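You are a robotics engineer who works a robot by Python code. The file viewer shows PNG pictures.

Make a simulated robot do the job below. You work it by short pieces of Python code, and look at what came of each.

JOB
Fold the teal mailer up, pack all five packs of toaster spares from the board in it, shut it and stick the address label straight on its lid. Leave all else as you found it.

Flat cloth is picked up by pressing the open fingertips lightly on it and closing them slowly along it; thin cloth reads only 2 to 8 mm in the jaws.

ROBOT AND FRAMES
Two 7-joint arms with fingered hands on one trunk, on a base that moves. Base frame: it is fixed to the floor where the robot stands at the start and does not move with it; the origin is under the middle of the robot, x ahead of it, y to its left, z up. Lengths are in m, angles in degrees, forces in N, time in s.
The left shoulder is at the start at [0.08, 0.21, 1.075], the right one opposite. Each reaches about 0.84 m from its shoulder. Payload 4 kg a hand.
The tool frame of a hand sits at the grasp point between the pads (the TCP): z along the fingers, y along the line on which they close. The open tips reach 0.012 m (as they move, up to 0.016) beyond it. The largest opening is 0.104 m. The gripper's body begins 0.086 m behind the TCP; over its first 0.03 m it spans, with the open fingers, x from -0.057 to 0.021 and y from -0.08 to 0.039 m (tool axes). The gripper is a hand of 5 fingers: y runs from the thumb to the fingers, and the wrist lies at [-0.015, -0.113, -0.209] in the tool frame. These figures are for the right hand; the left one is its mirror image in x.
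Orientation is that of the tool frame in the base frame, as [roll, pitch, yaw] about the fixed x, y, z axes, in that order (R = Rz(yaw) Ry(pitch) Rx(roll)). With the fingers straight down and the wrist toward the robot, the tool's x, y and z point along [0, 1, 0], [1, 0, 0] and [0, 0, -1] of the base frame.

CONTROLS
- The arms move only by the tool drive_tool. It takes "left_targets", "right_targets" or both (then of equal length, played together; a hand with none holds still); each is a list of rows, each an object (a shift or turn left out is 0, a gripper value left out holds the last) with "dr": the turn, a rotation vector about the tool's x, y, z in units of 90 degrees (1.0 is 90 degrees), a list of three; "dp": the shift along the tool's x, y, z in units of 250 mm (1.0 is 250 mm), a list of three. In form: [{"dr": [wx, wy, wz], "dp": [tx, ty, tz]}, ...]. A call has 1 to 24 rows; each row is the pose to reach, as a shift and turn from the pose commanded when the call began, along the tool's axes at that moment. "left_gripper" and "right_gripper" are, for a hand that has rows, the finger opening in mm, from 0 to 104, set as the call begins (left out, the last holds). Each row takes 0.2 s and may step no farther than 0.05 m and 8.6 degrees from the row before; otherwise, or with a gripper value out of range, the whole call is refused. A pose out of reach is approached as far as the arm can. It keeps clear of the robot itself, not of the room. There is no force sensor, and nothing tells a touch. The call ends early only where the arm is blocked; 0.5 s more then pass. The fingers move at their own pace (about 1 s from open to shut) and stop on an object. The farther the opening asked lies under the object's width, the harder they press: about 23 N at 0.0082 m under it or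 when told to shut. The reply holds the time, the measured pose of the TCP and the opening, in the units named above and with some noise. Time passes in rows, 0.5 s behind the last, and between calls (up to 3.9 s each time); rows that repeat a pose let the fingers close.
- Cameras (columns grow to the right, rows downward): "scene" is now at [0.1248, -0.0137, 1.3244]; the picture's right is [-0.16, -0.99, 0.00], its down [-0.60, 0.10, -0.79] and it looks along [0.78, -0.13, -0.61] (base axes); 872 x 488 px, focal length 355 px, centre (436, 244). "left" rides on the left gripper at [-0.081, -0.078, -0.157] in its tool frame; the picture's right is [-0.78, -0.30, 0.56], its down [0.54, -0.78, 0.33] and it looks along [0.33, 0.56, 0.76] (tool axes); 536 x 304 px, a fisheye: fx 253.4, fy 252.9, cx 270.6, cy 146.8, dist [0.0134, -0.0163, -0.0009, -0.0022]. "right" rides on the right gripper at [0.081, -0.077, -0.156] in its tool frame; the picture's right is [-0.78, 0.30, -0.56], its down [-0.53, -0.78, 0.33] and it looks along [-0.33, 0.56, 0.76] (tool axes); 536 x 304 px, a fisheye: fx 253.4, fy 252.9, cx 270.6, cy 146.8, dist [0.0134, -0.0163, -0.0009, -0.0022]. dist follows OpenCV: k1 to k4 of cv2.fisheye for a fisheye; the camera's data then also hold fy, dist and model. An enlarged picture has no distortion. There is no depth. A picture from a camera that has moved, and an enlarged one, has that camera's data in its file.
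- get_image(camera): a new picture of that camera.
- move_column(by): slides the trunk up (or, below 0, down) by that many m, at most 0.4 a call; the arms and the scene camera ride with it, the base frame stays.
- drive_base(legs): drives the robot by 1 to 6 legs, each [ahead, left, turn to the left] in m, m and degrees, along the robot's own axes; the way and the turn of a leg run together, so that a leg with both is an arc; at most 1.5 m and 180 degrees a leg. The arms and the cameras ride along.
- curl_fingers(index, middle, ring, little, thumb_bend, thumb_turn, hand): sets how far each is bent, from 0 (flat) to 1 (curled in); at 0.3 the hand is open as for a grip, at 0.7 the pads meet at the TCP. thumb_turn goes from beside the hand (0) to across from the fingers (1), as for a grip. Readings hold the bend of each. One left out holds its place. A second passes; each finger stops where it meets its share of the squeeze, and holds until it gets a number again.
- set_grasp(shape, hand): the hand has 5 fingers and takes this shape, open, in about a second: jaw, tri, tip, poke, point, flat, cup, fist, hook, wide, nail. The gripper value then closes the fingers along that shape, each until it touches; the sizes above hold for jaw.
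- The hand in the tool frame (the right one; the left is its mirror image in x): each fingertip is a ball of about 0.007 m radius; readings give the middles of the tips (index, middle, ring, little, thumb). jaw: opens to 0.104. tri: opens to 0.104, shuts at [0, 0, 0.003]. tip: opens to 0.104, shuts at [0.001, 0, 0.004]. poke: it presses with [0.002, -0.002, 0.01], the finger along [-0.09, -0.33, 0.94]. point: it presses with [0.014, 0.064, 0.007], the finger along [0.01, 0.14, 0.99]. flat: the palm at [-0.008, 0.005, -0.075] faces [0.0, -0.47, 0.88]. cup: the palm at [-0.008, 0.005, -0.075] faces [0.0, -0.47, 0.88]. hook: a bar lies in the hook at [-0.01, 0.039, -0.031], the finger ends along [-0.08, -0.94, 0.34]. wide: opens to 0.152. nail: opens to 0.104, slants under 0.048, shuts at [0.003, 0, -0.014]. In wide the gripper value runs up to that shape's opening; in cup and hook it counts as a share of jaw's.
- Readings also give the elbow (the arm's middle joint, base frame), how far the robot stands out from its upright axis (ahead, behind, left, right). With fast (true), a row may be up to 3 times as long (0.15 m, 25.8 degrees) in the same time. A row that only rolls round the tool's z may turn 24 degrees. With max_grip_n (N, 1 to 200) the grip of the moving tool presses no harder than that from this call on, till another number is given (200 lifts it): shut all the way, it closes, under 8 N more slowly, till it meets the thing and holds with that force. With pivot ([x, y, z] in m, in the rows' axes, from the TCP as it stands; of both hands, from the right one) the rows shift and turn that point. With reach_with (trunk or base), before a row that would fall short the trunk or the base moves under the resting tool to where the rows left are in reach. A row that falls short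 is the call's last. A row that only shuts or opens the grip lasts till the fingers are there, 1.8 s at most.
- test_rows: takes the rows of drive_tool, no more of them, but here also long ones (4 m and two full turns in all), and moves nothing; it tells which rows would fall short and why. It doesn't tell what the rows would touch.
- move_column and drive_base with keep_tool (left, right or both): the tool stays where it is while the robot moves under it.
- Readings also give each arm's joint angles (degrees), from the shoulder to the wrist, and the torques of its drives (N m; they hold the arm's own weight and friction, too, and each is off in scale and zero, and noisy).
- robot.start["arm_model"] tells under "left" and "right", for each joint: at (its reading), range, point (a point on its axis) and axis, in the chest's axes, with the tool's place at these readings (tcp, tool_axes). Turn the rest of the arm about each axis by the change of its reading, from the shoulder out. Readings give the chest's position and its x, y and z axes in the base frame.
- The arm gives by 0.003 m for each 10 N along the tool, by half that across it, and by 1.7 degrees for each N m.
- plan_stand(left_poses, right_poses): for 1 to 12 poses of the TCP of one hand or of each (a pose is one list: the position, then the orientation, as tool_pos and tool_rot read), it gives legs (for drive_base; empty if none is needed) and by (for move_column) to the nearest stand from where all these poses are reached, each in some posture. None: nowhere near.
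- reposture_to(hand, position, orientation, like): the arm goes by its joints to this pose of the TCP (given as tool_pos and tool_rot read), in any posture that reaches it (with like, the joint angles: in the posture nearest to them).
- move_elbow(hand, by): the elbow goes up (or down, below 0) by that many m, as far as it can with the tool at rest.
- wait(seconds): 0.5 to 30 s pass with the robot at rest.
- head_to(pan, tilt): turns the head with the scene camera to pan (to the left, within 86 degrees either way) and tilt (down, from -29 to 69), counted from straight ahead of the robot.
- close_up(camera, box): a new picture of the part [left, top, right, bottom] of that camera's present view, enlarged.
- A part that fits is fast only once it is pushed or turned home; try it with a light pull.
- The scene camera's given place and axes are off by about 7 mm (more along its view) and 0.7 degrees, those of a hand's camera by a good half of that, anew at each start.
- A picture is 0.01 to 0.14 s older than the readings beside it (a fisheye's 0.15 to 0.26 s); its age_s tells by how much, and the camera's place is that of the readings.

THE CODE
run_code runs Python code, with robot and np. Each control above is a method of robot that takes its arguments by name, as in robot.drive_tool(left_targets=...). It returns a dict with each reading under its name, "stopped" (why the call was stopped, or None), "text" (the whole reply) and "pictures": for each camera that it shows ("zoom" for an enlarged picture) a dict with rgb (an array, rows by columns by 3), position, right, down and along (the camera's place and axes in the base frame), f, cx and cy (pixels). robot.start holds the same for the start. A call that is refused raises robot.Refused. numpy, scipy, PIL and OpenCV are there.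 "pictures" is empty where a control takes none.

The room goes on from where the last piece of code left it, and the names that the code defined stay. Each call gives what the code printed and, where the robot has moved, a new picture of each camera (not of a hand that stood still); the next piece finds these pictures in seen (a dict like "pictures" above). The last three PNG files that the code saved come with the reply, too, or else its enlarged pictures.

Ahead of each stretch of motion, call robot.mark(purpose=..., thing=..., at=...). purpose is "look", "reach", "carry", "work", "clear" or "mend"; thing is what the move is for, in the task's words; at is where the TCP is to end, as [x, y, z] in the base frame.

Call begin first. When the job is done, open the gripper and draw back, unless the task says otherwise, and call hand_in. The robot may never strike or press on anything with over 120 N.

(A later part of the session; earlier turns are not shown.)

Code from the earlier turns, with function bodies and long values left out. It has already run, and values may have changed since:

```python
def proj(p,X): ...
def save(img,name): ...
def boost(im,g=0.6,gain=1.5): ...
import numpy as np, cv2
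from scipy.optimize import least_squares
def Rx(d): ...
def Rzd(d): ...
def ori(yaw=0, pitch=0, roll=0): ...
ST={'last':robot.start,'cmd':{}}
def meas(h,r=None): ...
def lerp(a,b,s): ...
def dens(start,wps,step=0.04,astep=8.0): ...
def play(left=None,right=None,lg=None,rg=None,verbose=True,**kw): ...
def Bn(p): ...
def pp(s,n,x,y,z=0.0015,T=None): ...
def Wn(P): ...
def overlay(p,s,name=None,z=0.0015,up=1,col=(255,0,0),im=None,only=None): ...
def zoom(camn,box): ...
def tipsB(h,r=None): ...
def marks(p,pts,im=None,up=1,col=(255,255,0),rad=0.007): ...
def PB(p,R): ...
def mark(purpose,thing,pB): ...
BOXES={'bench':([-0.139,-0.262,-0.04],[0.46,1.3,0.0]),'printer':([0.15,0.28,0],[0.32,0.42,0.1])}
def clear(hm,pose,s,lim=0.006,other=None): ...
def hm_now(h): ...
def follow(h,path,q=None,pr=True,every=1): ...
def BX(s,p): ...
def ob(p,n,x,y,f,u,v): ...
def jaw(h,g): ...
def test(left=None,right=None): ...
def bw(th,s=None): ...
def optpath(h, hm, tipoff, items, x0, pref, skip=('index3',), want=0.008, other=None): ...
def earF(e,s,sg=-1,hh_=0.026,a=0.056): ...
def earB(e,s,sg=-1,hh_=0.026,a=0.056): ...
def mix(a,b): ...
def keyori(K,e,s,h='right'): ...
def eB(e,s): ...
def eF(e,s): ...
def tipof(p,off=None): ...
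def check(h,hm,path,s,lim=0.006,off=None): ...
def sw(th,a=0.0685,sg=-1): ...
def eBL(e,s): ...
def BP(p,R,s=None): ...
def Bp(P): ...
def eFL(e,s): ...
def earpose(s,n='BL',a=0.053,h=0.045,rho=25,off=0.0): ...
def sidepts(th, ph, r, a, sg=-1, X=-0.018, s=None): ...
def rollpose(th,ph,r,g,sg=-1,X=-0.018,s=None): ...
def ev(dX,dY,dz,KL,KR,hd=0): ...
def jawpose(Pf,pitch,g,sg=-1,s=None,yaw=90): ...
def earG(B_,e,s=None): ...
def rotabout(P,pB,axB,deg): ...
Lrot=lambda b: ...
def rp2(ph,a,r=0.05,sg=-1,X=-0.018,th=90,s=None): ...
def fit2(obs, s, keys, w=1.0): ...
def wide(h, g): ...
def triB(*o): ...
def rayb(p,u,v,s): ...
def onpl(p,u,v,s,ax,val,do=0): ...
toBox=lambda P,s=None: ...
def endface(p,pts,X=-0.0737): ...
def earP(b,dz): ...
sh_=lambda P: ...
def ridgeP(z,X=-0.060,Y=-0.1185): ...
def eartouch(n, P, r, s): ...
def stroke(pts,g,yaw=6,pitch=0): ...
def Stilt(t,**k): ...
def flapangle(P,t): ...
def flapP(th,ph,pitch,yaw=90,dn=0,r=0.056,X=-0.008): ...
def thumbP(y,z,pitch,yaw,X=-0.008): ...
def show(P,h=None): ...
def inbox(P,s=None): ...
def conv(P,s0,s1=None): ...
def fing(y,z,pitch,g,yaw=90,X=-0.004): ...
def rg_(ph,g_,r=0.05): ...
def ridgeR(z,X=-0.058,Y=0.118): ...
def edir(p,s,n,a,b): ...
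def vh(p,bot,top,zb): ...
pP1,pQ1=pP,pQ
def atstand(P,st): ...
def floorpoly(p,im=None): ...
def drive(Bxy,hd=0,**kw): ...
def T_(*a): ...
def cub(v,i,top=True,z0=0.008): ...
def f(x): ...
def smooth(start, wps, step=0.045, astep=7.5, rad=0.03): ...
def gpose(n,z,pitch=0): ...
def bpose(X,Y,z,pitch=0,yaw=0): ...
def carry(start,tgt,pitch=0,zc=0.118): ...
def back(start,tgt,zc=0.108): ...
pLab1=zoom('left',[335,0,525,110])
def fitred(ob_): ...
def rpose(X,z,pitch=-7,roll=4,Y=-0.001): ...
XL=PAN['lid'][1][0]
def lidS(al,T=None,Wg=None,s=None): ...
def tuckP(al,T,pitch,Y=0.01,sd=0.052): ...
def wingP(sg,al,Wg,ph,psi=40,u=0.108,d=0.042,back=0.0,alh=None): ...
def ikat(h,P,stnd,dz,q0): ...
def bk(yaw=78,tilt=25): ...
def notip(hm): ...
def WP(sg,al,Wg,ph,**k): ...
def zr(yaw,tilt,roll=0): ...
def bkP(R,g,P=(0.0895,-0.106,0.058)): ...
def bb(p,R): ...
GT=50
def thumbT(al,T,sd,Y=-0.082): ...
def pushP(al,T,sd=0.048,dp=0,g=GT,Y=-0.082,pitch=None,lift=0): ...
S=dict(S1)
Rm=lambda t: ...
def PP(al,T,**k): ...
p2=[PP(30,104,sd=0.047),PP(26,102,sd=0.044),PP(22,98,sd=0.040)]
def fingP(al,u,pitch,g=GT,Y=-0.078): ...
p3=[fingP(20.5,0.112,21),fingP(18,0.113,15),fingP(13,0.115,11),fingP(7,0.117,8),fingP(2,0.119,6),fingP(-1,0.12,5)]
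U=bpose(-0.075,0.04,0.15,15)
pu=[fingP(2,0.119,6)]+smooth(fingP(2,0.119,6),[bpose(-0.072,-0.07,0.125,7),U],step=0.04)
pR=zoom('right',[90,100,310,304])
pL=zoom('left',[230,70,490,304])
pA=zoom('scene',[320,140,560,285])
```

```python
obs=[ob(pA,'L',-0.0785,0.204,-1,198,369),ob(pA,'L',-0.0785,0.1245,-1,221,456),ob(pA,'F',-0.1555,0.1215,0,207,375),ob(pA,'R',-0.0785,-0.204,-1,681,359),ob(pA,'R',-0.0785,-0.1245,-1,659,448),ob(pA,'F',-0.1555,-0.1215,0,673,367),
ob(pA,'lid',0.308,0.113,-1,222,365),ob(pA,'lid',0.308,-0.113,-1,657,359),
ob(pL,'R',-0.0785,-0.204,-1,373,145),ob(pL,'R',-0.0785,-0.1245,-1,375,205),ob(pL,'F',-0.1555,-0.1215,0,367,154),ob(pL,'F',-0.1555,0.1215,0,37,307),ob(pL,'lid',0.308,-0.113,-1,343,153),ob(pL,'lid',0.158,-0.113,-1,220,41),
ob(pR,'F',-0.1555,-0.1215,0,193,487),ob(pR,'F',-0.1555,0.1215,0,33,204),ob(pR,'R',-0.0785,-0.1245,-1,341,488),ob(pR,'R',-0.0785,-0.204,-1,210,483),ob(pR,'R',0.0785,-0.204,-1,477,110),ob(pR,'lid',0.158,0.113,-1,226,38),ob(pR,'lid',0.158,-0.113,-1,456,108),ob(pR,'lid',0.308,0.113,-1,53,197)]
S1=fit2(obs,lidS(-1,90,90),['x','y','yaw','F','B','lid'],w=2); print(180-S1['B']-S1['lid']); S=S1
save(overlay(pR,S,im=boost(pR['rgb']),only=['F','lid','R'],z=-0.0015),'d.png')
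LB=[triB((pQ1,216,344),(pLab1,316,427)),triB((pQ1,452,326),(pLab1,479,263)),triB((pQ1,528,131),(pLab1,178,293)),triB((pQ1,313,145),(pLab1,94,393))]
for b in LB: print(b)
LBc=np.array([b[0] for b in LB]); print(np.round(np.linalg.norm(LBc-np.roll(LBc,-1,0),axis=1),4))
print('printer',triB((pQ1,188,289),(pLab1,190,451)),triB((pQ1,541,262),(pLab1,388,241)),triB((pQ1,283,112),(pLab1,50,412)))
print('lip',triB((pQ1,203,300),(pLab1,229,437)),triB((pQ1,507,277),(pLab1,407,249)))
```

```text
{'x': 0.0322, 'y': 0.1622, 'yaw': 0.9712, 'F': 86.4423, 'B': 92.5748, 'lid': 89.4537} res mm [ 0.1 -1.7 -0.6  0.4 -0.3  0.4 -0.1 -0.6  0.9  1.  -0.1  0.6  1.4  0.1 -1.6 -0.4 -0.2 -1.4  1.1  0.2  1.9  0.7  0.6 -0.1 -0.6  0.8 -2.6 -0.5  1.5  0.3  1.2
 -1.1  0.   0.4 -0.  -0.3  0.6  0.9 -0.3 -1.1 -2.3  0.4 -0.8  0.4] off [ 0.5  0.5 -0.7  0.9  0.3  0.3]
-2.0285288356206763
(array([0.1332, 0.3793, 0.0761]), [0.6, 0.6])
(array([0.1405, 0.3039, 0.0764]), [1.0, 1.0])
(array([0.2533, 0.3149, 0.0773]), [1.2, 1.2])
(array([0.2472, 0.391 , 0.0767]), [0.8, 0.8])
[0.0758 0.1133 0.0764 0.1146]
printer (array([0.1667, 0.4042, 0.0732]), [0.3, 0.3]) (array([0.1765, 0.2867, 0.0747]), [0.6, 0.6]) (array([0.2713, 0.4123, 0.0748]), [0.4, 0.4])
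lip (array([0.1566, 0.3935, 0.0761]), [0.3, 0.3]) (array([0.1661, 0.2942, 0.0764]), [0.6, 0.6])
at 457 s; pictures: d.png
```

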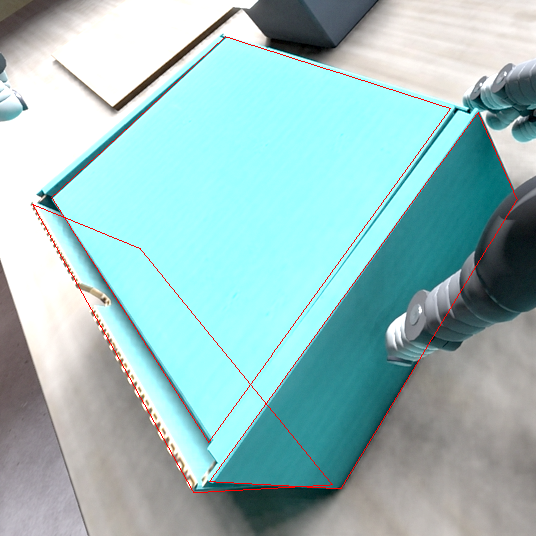

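```python
Ln=(LBc[0]+LBc[1])/2; Lf=(LBc[2]+LBc[3])/2; Lyaw=np.degrees(np.arctan2(*(Lf-Ln)[1::-1])); Lax=Rzd(Lyaw)[:,0]; print(Ln,Lyaw)
BOXES['printer']=([0.168,0.286,0],[0.285,0.415,0.075])
def labP(back=0.0,dz=0.0,pitch=51,d=0.017,lat=-0.003):
    R=ori(Lyaw,pitch); p=np.r_[Ln[:2],0.0766+dz]+Lax*(d-back)+lat*Rzd(Lyaw)[:,1]; return PB(p-0.0035*R[:,2],R)
pre=labP(0.04)
pl=smooth(ST['cmd']['left'],[PB(np.array([0.02,0.335,0.15]),ori(4,38)),labP(0.065,0.008),pre],step=0.04,rad=0.025)
cR=ST['cmd']['right']; pR_,RR_=inbox(cR)
WAIT=bb((0.03,-0.17,0.15),ori(85,12))
pr=smooth(cR,[bb(pR_+[0.01,-0.035,0.008],RR_),bb((0.04,-0.19,0.11),lerp((np.zeros(3),RR_),(np.zeros(3),ori(85,12)),0.45)[1]),WAIT],step=0.035,rad=0.02)
check('left',jaw('left',30),pl+[labP(0.02),labP()],S,0.012,off=False); check('right',jaw('right',104),pr,S,0.005,off=False)
follow('left',pl+[labP()],every=3); follow('right',pr,every=2); test(left=pl+[labP()],right=pr); print(len(pl),len(pr))
```

```text
[0.1368 0.3416 0.0763] 5.730466939000491
left 10 [0.151 0.34  0.079] printer:middle3:11
0 [ 26.  91. -89. 109.  36. -86.  87.] e0 cam0.116 elbow [-0.23  0.52  0.31]
3 [ 46.  80. -95. 114.   8. -72.  85.] e0 cam0.116 elbow [-0.3   0.6   0.26]
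6 [ 46.  57. -97.  94. -32. -56.  93.] e0 cam0.116 elbow [-0.33  0.57  0.15]
9 [ 37.  54. -85.  77. -37. -45.  94.] e0 cam0.116 elbow [-0.31  0.53  0.13]
0 [  35.   85. -119.   42.    1.   54.  148.] e0 cam0.116 elbow [-0.24 -0.23  0.29]
2 [  34.   84. -109.   34.  -11.   65.  142.] e0 cam0.112 elbow [-0.24 -0.23  0.28]
4 [  33.   85. -102.   30.  -20.   73.  133.] e0 cam0.104 elbow [-0.24 -0.23  0.28]
6 [ 32.  86. -96.  28. -27.  78. 124.] e0 cam0.094 elbow [-0.23 -0.22  0.29]
8 [ 30.  88. -92.  29. -33.  82. 115.] e0 cam0.085 elbow [-0.23 -0.22  0.3 ]
10 [ 30.  90. -90.  31. -38.  84. 106.] e0 cam0.078 elbow [-0.23 -0.21  0.31]
12 [ 30.  92. -88.  34. -42.  84. 100.] e0 cam0.075 elbow [-0.23 -0.21  0.31]
13 [ 30.  92. -87.  35. -43.  84.  99.] e0 cam0.074 elbow [-0.23 -0.21  0.32]
every row is in reach
left fingertips at the last pose, as now bent (base frame): [[0.691, 0.381, 0.86], [0.681, 0.395, 0.86], [0.67, 0.407, 0.864], [0.655, 0.414, 0.873], [0.653, 0.362, 0.81]]
right fingertips at the last pose, as now bent (base frame): [[0.73, 0.074, 0.92], [0.746, 0.081, 0.919], [0.761, 0.087, 0.923], [0.778, 0.088, 0.941], [0.784, -0.029, 0.896]]
9 14
at 457 s; pictures: scene
```

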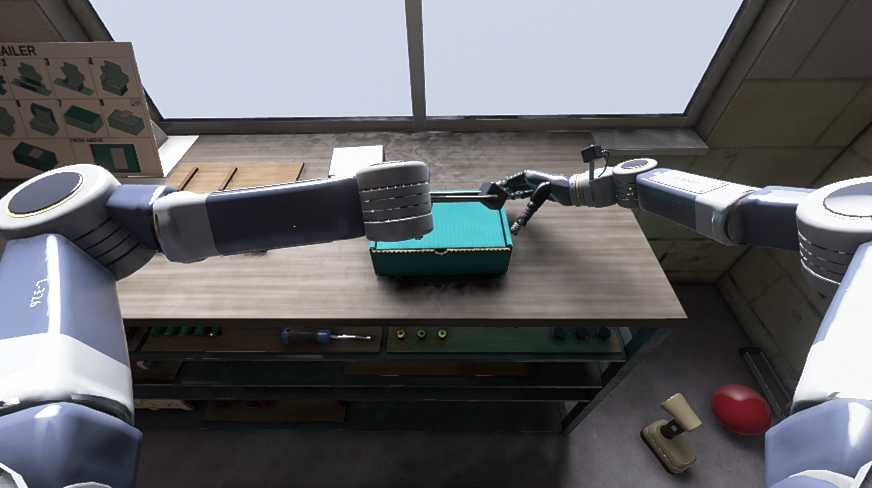

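```python
WAIT=bb((0.02,-0.175,0.15),ori(75,12))
pr=smooth(cR,[bb(pR_+[0.01,-0.035,0.008],RR_),bb((0.04,-0.19,0.11),lerp((np.zeros(3),RR_),(np.zeros(3),ori(75,12)),0.45)[1]),WAIT],step=0.035,rad=0.02)
check('right',jaw('right',104),pr,S,0.005,off=False); test(left=pl,right=pr)
mark('reach','address label',Bn(labP()[0]))
r=play(left=pl,right=pr,lg=30,tol=0.01)
print(np.round(tipsB('left'),4))
pL=zoom('left',[220,90,380,250]); im=boost(pL['rgb']); save(marks(pL,np.r_[LBc],marks(pL,tipsB('left'),im),col=(255,0,0),rad=0.002),'c.png')
pA=zoom('scene',[305,140,425,230]); save(marks(pA,LBc,col=(255,0,0),rad=0.002),'a.png')
```

```text
every row is in reach
left fingertips at the last pose, as now bent (base frame): [[0.658, 0.358, 0.86], [0.648, 0.372, 0.86], [0.637, 0.384, 0.864], [0.622, 0.392, 0.873], [0.62, 0.34, 0.811]]
right fingertips at the last pose, as now bent (base frame): [[0.733, 0.069, 0.92], [0.75, 0.074, 0.919], [0.765, 0.077, 0.922], [0.782, 0.075, 0.941], [0.768, -0.041, 0.896]]
left err mm (bench axes) [ 0.1  3.1 -1.6] deg 0.8 gap 0.03 q [39.6, 70.4, -108.5, 87.2, -27.9, -60.0, 109.4]
right err mm (bench axes) [ 0.7  0.9 -0.5] deg 0.3 gap 0.1018 q [36.1, 106.1, -118.9, 51.4, -9.1, 65.4, 96.9]
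[[0.1295 0.3347 0.0924]
 [0.1273 0.3517 0.0917]
 [0.1228 0.3675 0.0939]
 [0.1136 0.3812 0.1048]
 [0.1    0.3384 0.0579]]
at 460 s; pictures: scene, right, left, c.png, a.png
```

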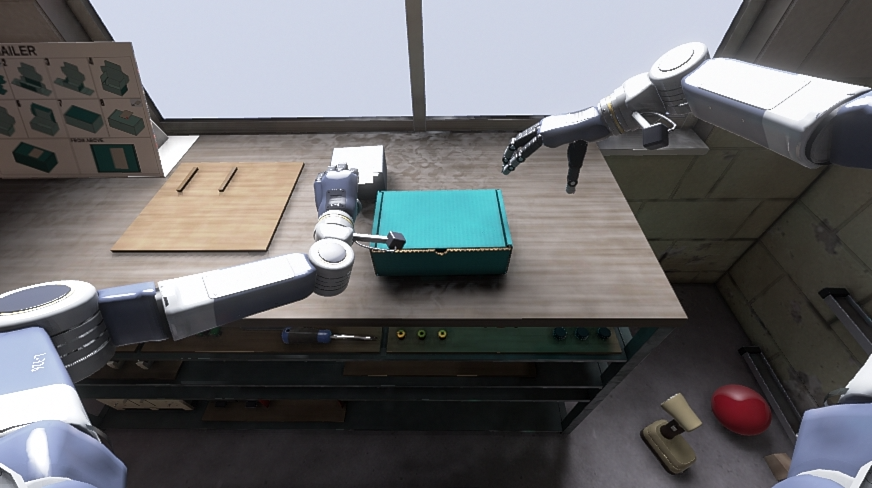

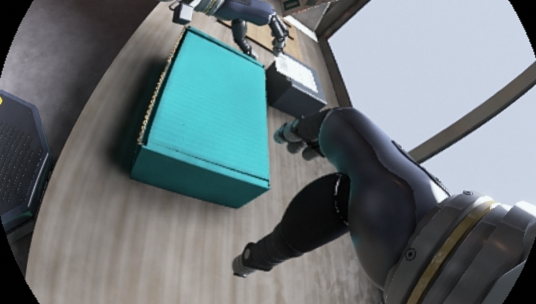

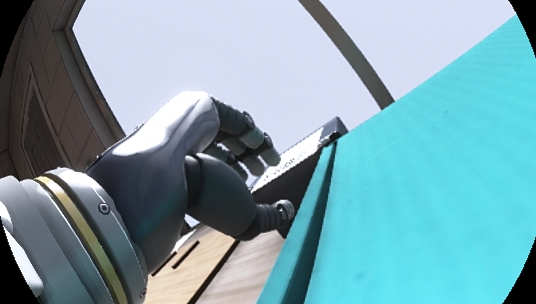

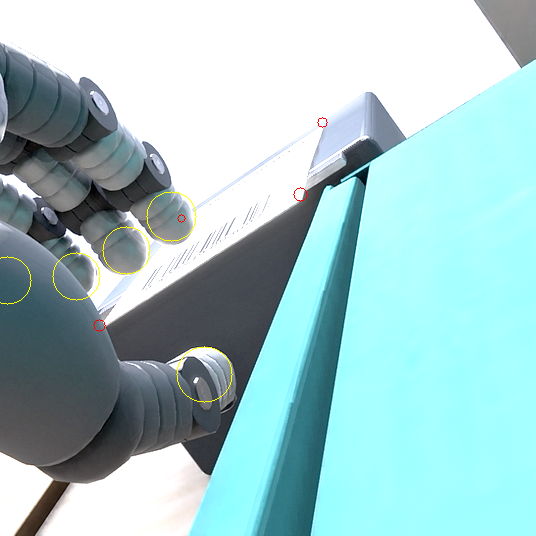

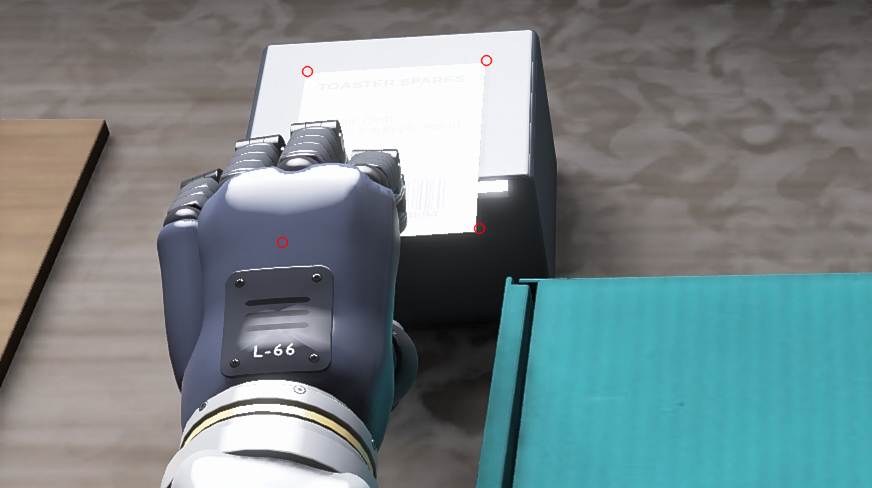

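```python
GP=labP(0,0.001,d=0.0165)
r=play(left=[labP(0.02,0.001),labP(0.005,0.001),GP],tol=0.008)
print(np.round(tipsB('left'),4))
r=play(left=[GP],lg=0,max_grip_n=8,tol=0.008)
print(np.round(tipsB('left'),4))
pL=zoom('left',[220,100,380,260]); save(marks(pL,np.r_[LBc],boost(pL['rgb']),col=(255,0,0),rad=0.002),'c.png')
pR=zoom('right',[230,10,330,110]); save(marks(pR,np.r_[LBc],col=(255,0,0),rad=0.002),'d.png')
```

```text
left err mm (bench axes) [-0.1  3.3 -1.7] deg 0.8 gap 0.03 q [35.3, 71.3, -106.0, 77.5, -27.1, -54.0, 111.4]
[[0.1686 0.3389 0.0934]
 [0.1664 0.356  0.0927]
 [0.1619 0.3717 0.0949]
 [0.1526 0.3853 0.1057]
 [0.1392 0.3426 0.0588]]
left err mm (bench axes) [ 0.5  3.7 -0.5] deg 0.7 gap 0.0047 q [35.3, 71.3, -106.0, 77.6, -27.3, -54.2, 111.4]
[[0.159  0.3385 0.082 ]
 [0.1582 0.3554 0.0829]
 [0.1529 0.3714 0.0828]
 [0.1406 0.3848 0.0914]
 [0.1475 0.3427 0.0693]]
at 463 s; pictures: scene, left, c.png, d.png
```

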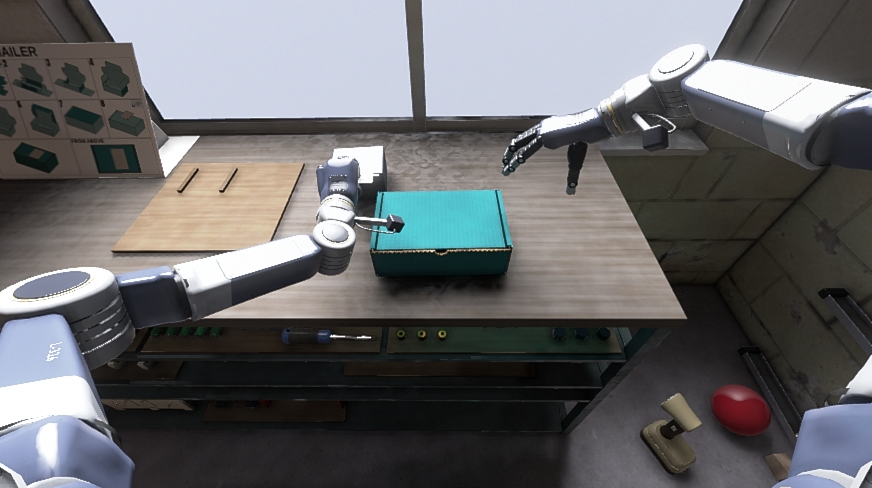

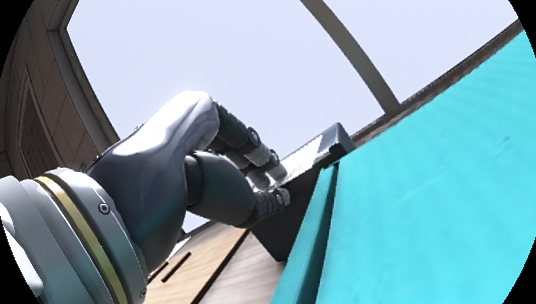

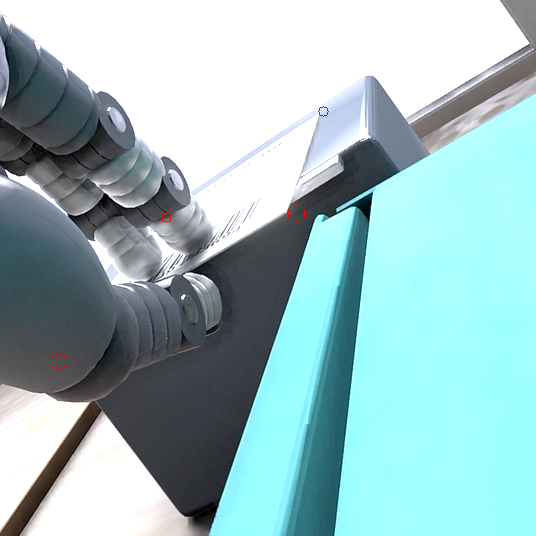

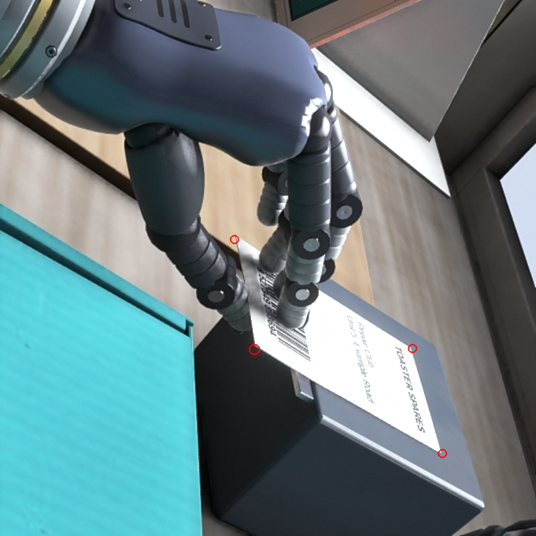

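```python
mark('carry','address label',BX(S,[-0.04,0,0.1]))
r=play(left=[labP(0.001,0.007,51),labP(0.003,0.018,53),labP(0.008,0.036,57)],tol=0.012)
print(np.round(tipsB('left'),4))
pL=zoom('left',[220,100,400,280]); save(boost(pL['rgb']),'c.png')
pR=zoom('right',[230,0,340,110]); save(pR['rgb'],'d.png')
```

```text
left err mm (bench axes) [ 0.2  3.6 -0.5] deg 0.6 gap 0.0012 q [37.0, 71.6, -105.8, 81.5, -33.0, -58.1, 113.0]
[[0.1494 0.3376 0.1148]
 [0.1483 0.3537 0.1155]
 [0.1413 0.3698 0.1174]
 [0.1298 0.3833 0.1224]
 [0.142  0.3428 0.1077]]
at 464 s; pictures: scene, left, c.png, d.png
```

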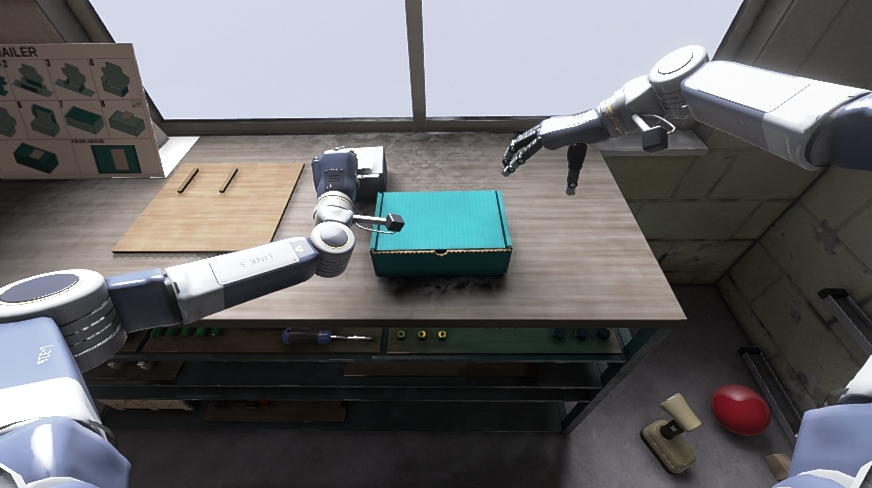

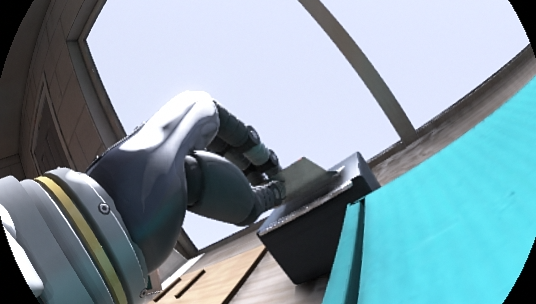

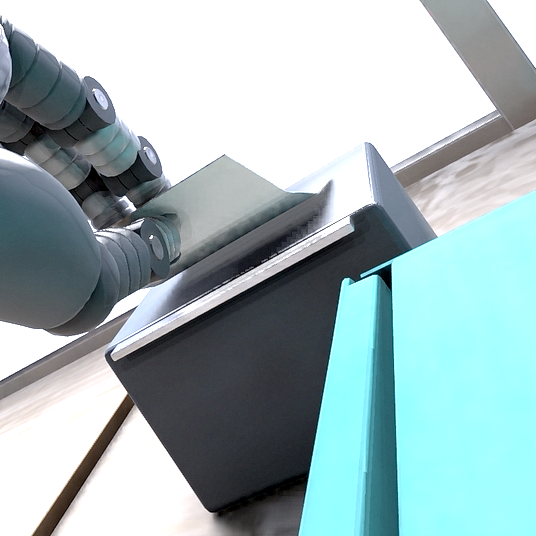

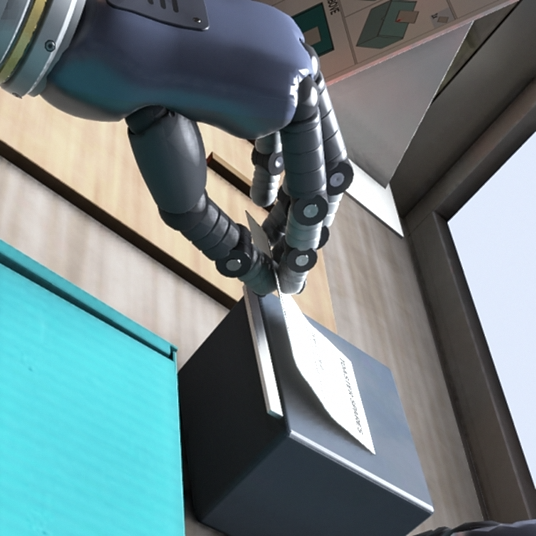

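```python
HV=PB(*BP(np.array([-0.035,0.02,0.185]),ori(0,66)))
pc=smooth(ST['cmd']['left'],[labP(0.03,0.095,66),HV],step=0.035,rad=0.03)
check('left',jaw('left',0),pc,S,0.015,off=False); test(left=pc)
r=play(left=pc,tol=0.012)
pL=zoom('left',[220,100,400,280]); save(boost(pL['rgb']),'c.png')
pR=zoom('right',[110,0,330,200]); save(pR['rgb'],'d.png')
pA=zoom('scene',[360,130,520,280]); save(pA['rgb'],'a.png')
```

```text
every row is in reach
left fingertips at the last pose, as now bent (base frame): [[0.619, 0.156, 0.946], [0.61, 0.171, 0.947], [0.598, 0.182, 0.947], [0.581, 0.19, 0.951], [0.61, 0.159, 0.937]]
left err mm (bench axes) [ 2.6 -0.5 -0.5] deg 0.9 gap 0.0001 q [20.6, 66.2, -103.8, 104.3, -39.6, -90.2, 96.2]
at 466 s; pictures: scene, left, c.png, d.png, a.png
```

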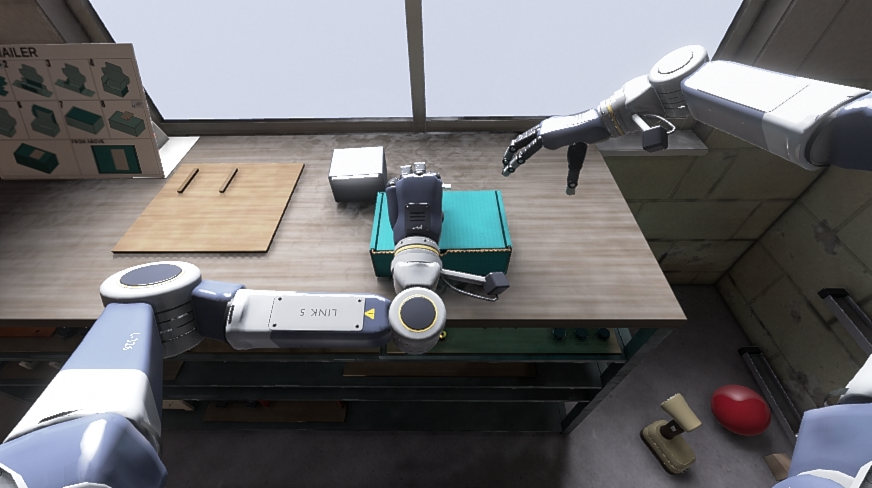

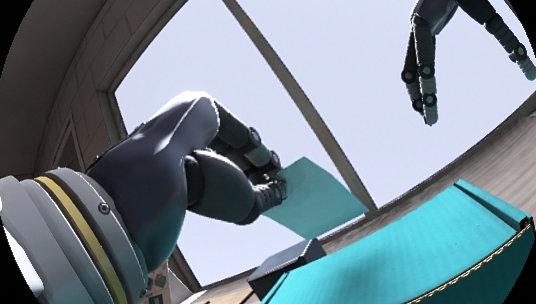

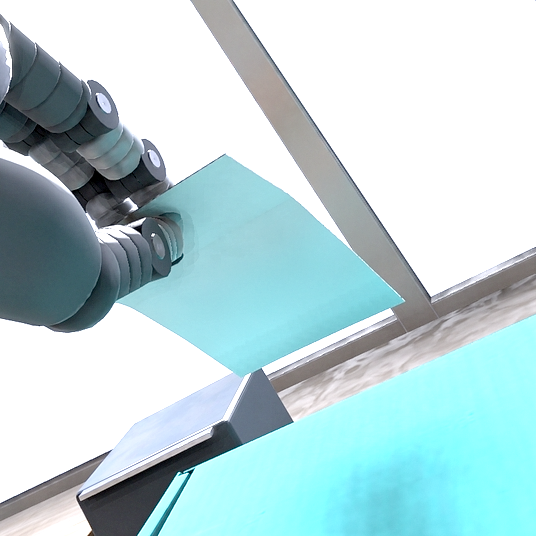

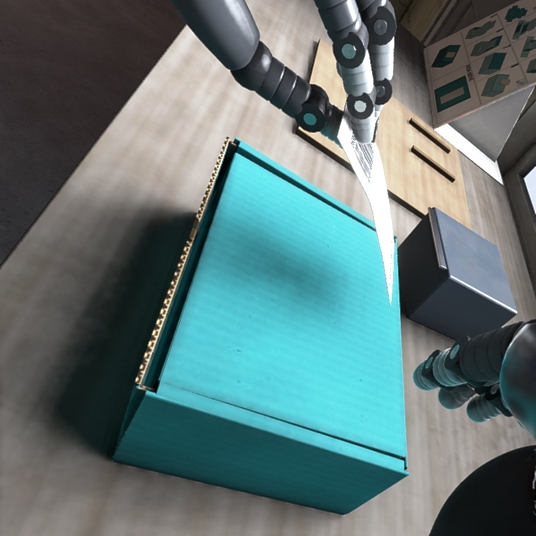

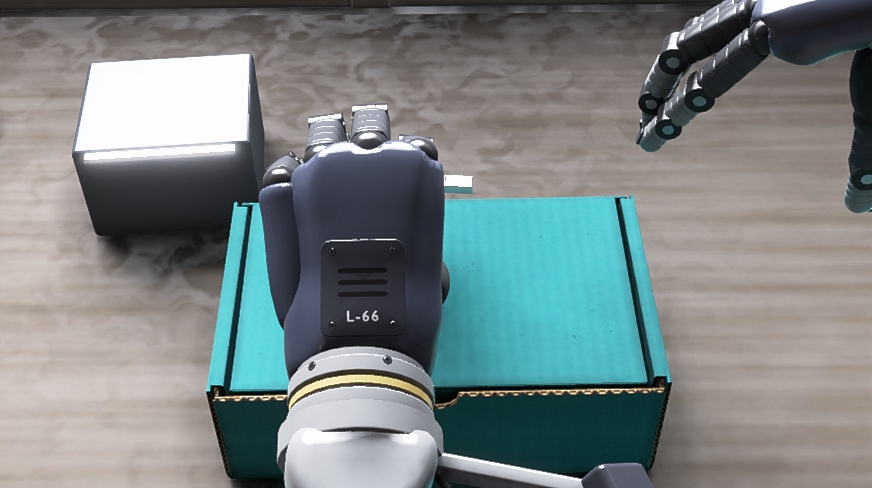

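```python
NR=triB((pL,226,154),(pR,337,136)); FR_=triB((pL,404,301),(pR,391,304)); print(toBox(NR[0]),NR[1],toBox(FR_[0]),FR_[1])
def labpts(x):
    c=np.array(x[:3]); R=Rzd(S['yaw']+x[3])@Rx(x[4]); P=[c]; a=x[5]
    for k in range(4): P.append(P[-1]+R@(0.0285*np.array([np.cos(np.radians(a)),0,-np.sin(np.radians(a))]))); a+=x[6]*[1.5,1,0.5,0][k]
    return np.array(P),R[:,1]*0.038
ob_=[(pL,0,-1,226,154),(pL,4,-1,404,301),(pL,4,1,243,376),(pR,0,-1,337,136),(pR,4,-1,391,304)]
def f(x):
    P,w=labpts(x); r=[]
    for p,i,sg,u,v in ob_:
        Q=Wn(P[i]+sg*w); r+=list((proj(p,Q)[0]-[u,v])*1000*((Q[0]-p['position'])@p['along'])/p['f'])
    return np.r_[r,0.1*(x[6]-8)]
o=least_squares(f,list(BX(S,[-0.04,0.02,0.19]))+[0,0,30,8],x_scale=[.001]*3+[1]*4); print(np.round(o.x,4),np.round(o.fun,1))
P,w=labpts(o.x); print(np.round([toBox(p) for p in P],4)); print(inbox(meas('left'))[0],[np.round(toBox(t),4) for t in tipsB('left')])
def drawlab(p,P,w,im):
    uv=proj(p,Wn(np.r_[P-w,(P+w)[::-1]])); cv2.polylines(im,[np.round(uv*16).astype(np.int32)],True,(255,0,0),1,cv2.LINE_AA,4); return im
save(np.hstack([drawlab(pL,P,w,np.ascontiguousarray(boost(pL['rgb']))),drawlab(pR,P,w,np.ascontiguousarray(pR['rgb']).copy())]),'c.png')
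```

```text
[-0.0433 -0.0168  0.188 ] [0.6, 0.6] [ 0.0415 -0.0209  0.1142] [1.5, 1.5]
[-0.0091  0.183   0.1876 -3.3059 -0.4847 25.7587  8.7188] [-0.8 -0.1 -0.6 -1.1 -1.   0.2 -0.1  0.5 -1.   1.9  0.1]
[[-0.041   0.0215  0.1876]
 [-0.0154  0.0199  0.1752]
 [ 0.0067  0.0185  0.1574]
 [ 0.0259  0.0172  0.1363]
 [ 0.0435  0.016   0.1139]]
[-0.0324  0.0195  0.1845] [array([-0.0279,  0.0131,  0.1854]), array([-0.0278,  0.0296,  0.1871]), array([-0.0313,  0.0459,  0.1894]), array([-0.0444,  0.0613,  0.1904]), array([-0.0327,  0.0182,  0.1772])]
at 466 s; pictures: c.png
```

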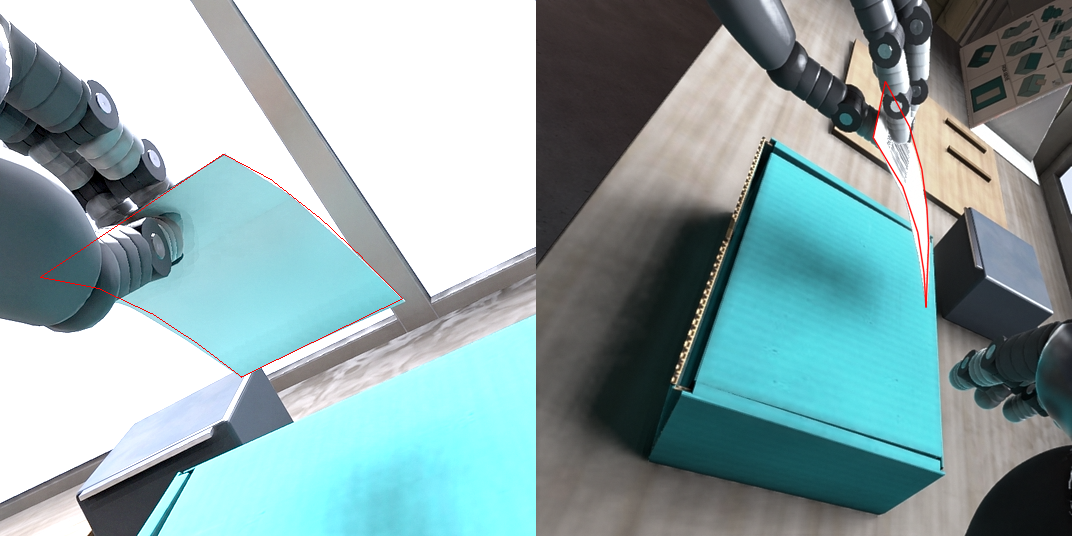

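```python
YC=3.0
def layP(Xn,zn,pitch): return PB(*BP(np.array([Xn+0.0085,-0.002,zn-0.003-0.002*(66-pitch)/14]),ori(YC,pitch)))
lay=[layP(-0.022,0.172,66),layP(-0.022,0.156,66),layP(-0.030,0.145,65),layP(-0.039,0.132,62),layP(-0.046,0.119,58),layP(-0.051,0.109,54),layP(-0.0535,0.1035,52)]
for P in lay[-3:]: print(np.round(inbox(P)[0],4),clear(jaw('left',0),P,S,0.01))
test(left=lay)
r=play(left=dens(ST['cmd']['left'],lay),tol=0.008)
print([np.round(toBox(t),4) for t in tipsB('left')])
pL=zoom('left',[220,100,400,280]); save(boost(pL['rgb']),'c.png')
pR=zoom('right',[120,20,290,190]); save(pR['rgb'],'d.png')
pA=zoom('scene',[360,160,520,280]); save(pA['rgb'],'a.png')
```

```text
[-0.0375 -0.002   0.1149] 
[-0.0425 -0.002   0.1043] F:thumb2:8 lid:thumb2:7 T:thumb2:8
[-0.045  -0.002   0.0985] F:thumb2:3 lid:thumb2:2 T:thumb2:2
every row is in reach
left fingertips at the last pose, as now bent (base frame): [[0.62, 0.133, 0.857], [0.612, 0.147, 0.859], [0.6, 0.159, 0.862], [0.582, 0.166, 0.865], [0.611, 0.133, 0.85]]
left err mm (bench axes) [ 1.6  0.3 -1.2] deg 0.8 gap 0.0001 q [14.4, 58.7, -101.7, 98.2, -31.5, -92.2, 95.1]
[array([-0.0385, -0.0079,  0.0971]), array([-0.0389,  0.0096,  0.0977]), array([-0.042 ,  0.0259,  0.1033]), array([-0.0556,  0.0395,  0.1059]), array([-0.0454, -0.0031,  0.0903])]
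at 468 s; pictures: scene, left, c.png, d.png, a.png
```

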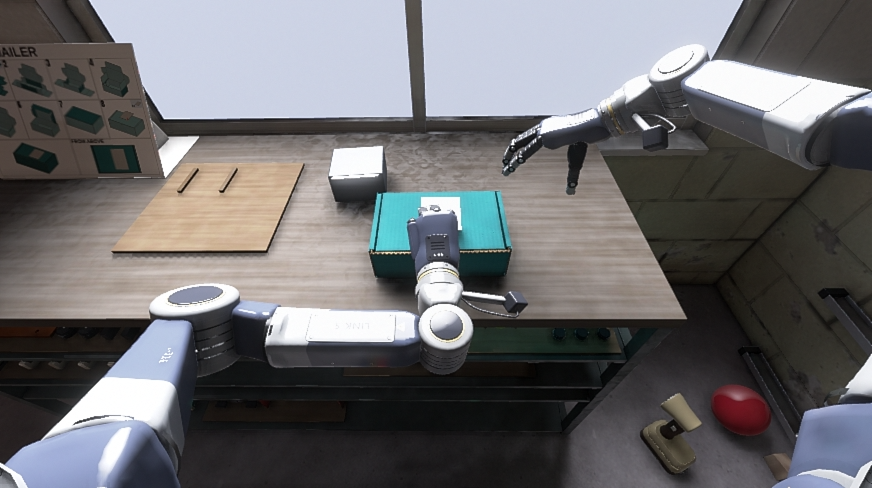

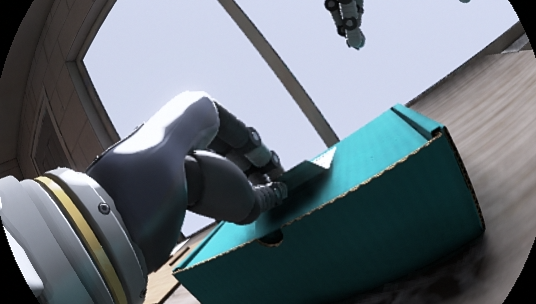

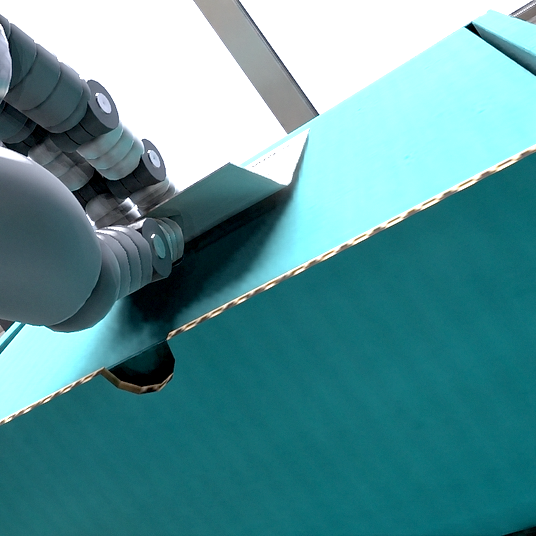

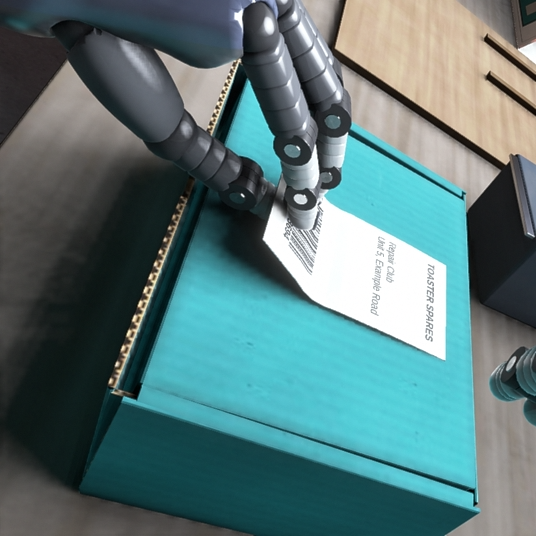

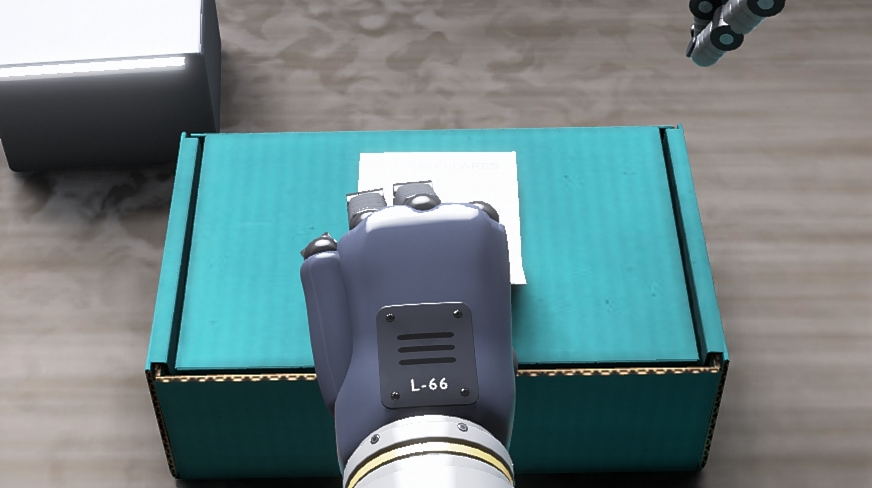

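```python
def prs(X,z,Y=-0.003,yaw=80): return bb((X,Y,z),ori(yaw,1))
pr=smooth(ST['cmd']['right'],[prs(0.018,0.13,Y=-0.02),prs(0.018,0.094)],step=0.04,rad=0.02)
check('right',jaw('right',24),pr+[prs(0.018,0.091)],S,0.0,off=False); follow('right',pr,every=2); test(right=pr+[prs(0.018,0.084)])
mark('work','address label, pressed on the lid',Bn(prs(0.018,0.09)[0]))
r=play(right=pr+[prs(0.018,0.088),prs(0.018,0.0845)],rg=26,tol=0.014)
print([np.round(toBox(t),4) for t in tipsB('right')])
pL=zoom('left',[220,100,400,280]); save(boost(pL['rgb']),'c.png')
pR=zoom('right',[150,100,370,304]); save(pR['rgb'],'d.png')
```

```text
right 7 [0.05  0.159 0.091] lid:middle3:-0
0 [  35.  101. -106.   52.  -26.   66.  106.] e0 cam0.100 elbow [-0.25 -0.23  0.37]
2 [ 27.  96. -96.  52. -45.  66. 118.] e0 cam0.103 elbow [-0.22 -0.2   0.34]
4 [ 16.  93. -92.  47. -56.  67. 125.] e0 cam0.105 elbow [-0.2  -0.15  0.32]
6 [ 14.  89. -90.  47. -61.  65. 126.] e0 cam0.106 elbow [-0.19 -0.14  0.3 ]
every row is in reach
right fingertips at the last pose, as now bent (base frame): [[0.642, 0.216, 0.843], [0.658, 0.222, 0.842], [0.673, 0.227, 0.845], [0.689, 0.231, 0.864], [0.687, 0.107, 0.841]]
right err mm (bench axes) [-0.8  0.3  6.3] deg 0.1 gap 0.0277 q [10.5, 102.9, -124.1, 47.7, -20.6, 55.0, 113.1]
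[array([0.0147, 0.0184, 0.0863]), array([0.0324, 0.0151, 0.0875]), array([0.0479, 0.0132, 0.0907]), array([0.0637, 0.0125, 0.1036]), array([ 0.0133, -0.0217,  0.0882])]
at 470 s; pictures: scene, right, c.png, d.png
```

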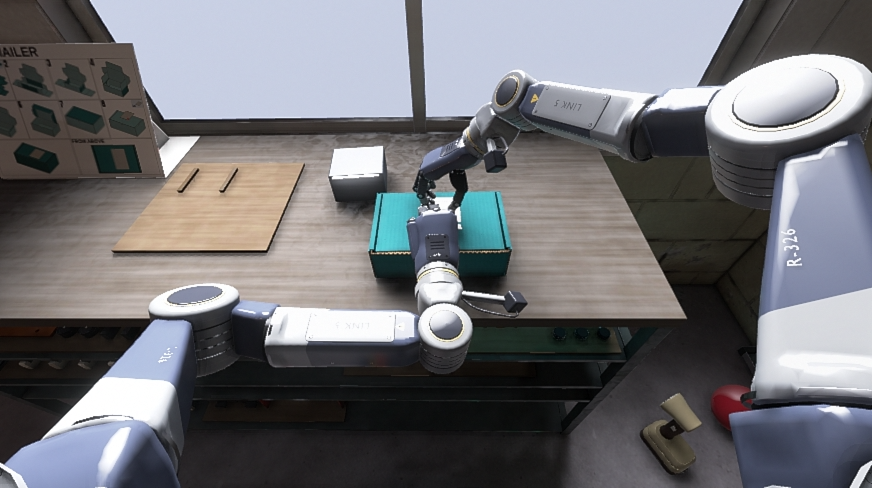

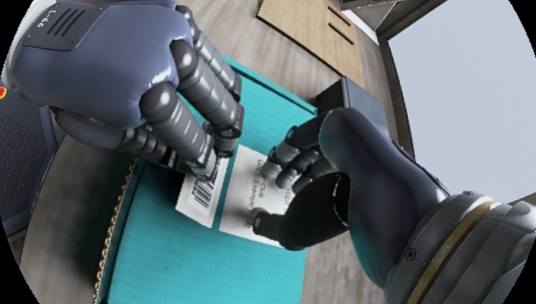

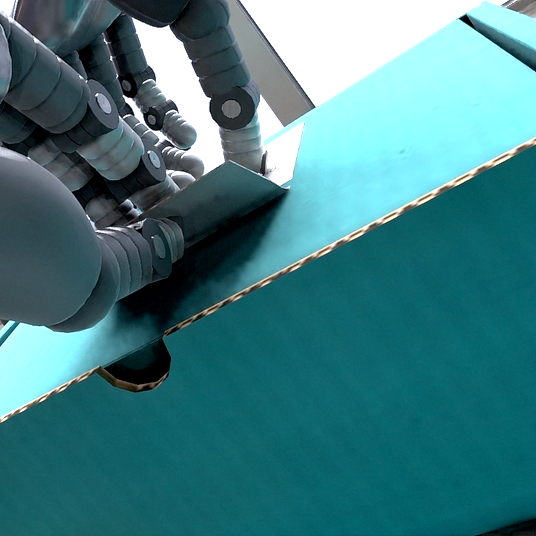

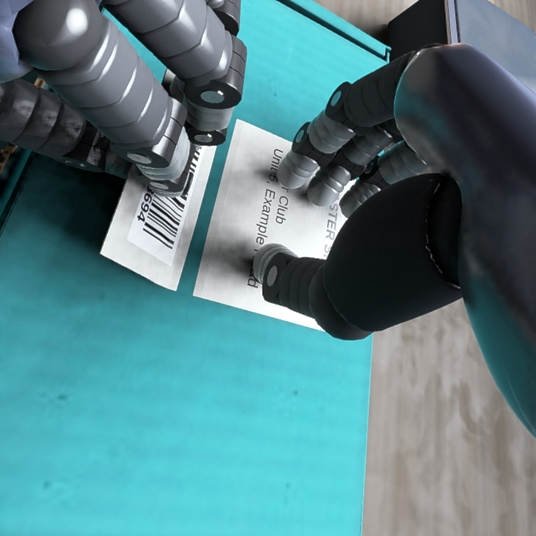

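```python
import inspect
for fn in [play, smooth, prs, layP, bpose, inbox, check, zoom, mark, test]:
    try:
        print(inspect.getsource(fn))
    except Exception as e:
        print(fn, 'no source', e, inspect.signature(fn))
print(S)
print(inbox(ST['cmd']['left']), inbox(ST['cmd']['right']))
from PIL import Image
for c in ['scene','left','right']:
    r = robot.get_image(camera=c)
    Image.fromarray(r['pictures'][c]['rgb']).save(f'/tmp/now_{c}.png')
print(r['text'][:1500])
```

```text
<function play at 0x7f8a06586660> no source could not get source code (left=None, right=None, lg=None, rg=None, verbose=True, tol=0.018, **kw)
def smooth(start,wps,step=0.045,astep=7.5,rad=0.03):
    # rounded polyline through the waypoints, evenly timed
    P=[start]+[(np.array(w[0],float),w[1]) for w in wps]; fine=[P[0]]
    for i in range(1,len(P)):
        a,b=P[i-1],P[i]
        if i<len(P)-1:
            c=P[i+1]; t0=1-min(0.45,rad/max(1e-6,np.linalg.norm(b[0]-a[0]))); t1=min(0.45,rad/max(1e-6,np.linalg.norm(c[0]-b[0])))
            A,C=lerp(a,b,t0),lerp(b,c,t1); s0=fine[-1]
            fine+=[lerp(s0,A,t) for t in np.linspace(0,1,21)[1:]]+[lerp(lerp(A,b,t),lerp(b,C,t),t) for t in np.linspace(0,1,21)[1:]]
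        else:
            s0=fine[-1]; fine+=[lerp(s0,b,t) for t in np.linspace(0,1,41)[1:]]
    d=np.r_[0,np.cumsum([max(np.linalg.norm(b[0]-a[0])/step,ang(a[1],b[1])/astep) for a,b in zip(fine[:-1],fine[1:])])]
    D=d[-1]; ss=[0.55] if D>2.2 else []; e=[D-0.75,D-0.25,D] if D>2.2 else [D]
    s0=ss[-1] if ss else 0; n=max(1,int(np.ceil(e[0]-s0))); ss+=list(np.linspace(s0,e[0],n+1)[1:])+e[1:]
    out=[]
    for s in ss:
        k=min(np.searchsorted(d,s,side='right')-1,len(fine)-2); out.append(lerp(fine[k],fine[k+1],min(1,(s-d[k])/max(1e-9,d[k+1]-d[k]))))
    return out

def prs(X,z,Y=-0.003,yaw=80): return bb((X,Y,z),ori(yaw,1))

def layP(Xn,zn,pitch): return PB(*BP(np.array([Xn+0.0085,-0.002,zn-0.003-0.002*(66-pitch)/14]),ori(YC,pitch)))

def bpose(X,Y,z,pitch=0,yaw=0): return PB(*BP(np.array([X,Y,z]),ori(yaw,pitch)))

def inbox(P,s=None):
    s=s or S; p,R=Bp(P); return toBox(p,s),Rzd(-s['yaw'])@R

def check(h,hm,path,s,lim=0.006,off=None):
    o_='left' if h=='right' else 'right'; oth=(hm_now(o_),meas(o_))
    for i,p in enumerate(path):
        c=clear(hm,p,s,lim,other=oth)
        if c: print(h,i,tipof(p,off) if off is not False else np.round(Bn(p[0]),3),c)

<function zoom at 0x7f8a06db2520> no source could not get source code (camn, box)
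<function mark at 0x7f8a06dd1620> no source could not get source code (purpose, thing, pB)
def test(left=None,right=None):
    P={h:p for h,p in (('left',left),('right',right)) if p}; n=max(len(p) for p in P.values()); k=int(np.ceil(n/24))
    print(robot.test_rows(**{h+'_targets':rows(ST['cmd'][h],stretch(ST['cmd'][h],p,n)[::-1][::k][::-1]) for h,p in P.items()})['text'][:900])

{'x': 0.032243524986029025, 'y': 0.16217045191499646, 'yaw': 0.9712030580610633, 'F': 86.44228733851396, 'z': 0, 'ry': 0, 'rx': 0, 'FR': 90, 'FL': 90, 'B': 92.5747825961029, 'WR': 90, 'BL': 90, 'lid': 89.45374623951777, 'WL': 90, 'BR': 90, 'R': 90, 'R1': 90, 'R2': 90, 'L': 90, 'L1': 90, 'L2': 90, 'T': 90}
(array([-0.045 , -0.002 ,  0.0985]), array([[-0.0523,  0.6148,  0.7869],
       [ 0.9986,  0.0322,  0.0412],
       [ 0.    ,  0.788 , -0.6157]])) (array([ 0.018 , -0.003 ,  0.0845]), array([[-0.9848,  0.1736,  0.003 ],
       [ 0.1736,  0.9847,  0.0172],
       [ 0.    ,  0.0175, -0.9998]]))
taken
at 470 s; pictures: now_scene.png, now_left.png, now_right.png
```

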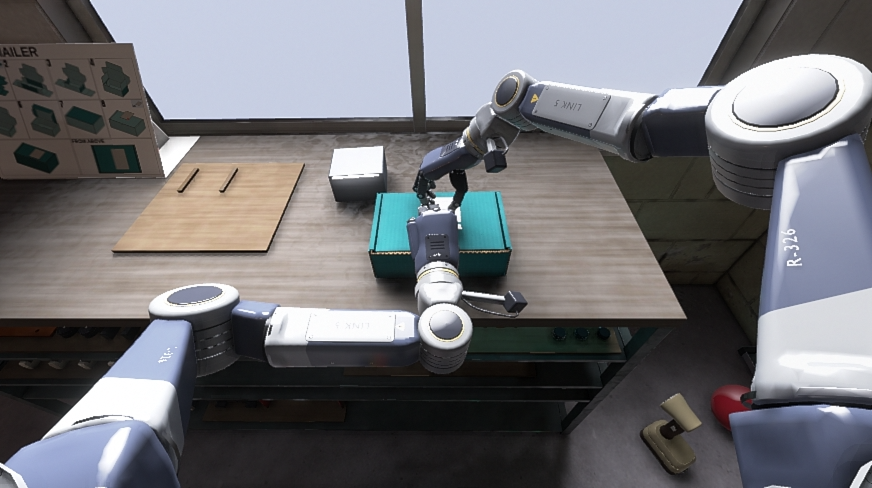

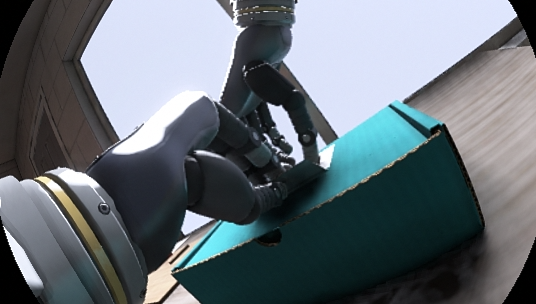

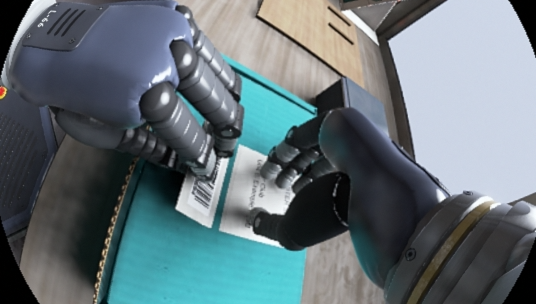

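```python
z1=robot.close_up(camera='right',box=[150,130,330,260])['pictures']['zoom']; Image.fromarray(z1['rgb']).save('/tmp/z1.png')
z2=robot.close_up(camera='left',box=[230,120,380,230])['pictures']['zoom']; Image.fromarray(z2['rgb']).save('/tmp/z2.png')
z3=robot.close_up(camera='scene',box=[0,90,170,185])['pictures']['zoom']; Image.fromarray(z3['rgb']).save('/tmp/z3.png')
print(tipsB('left'), tipsB('right'))
```

```text
[[-0.0064  0.1549  0.0971]
 [-0.0069  0.1726  0.0971]
 [-0.0103  0.1888  0.1027]
 [-0.0242  0.2022  0.1052]
 [-0.0137  0.1612  0.09  ]] [[0.0466 0.1808 0.0863]
 [0.0644 0.1779 0.0875]
 [0.0799 0.1761 0.0907]
 [0.0958 0.1758 0.1036]
 [0.0459 0.1407 0.0882]]
at 470 s; pictures: z1.png, z2.png, z3.png
```

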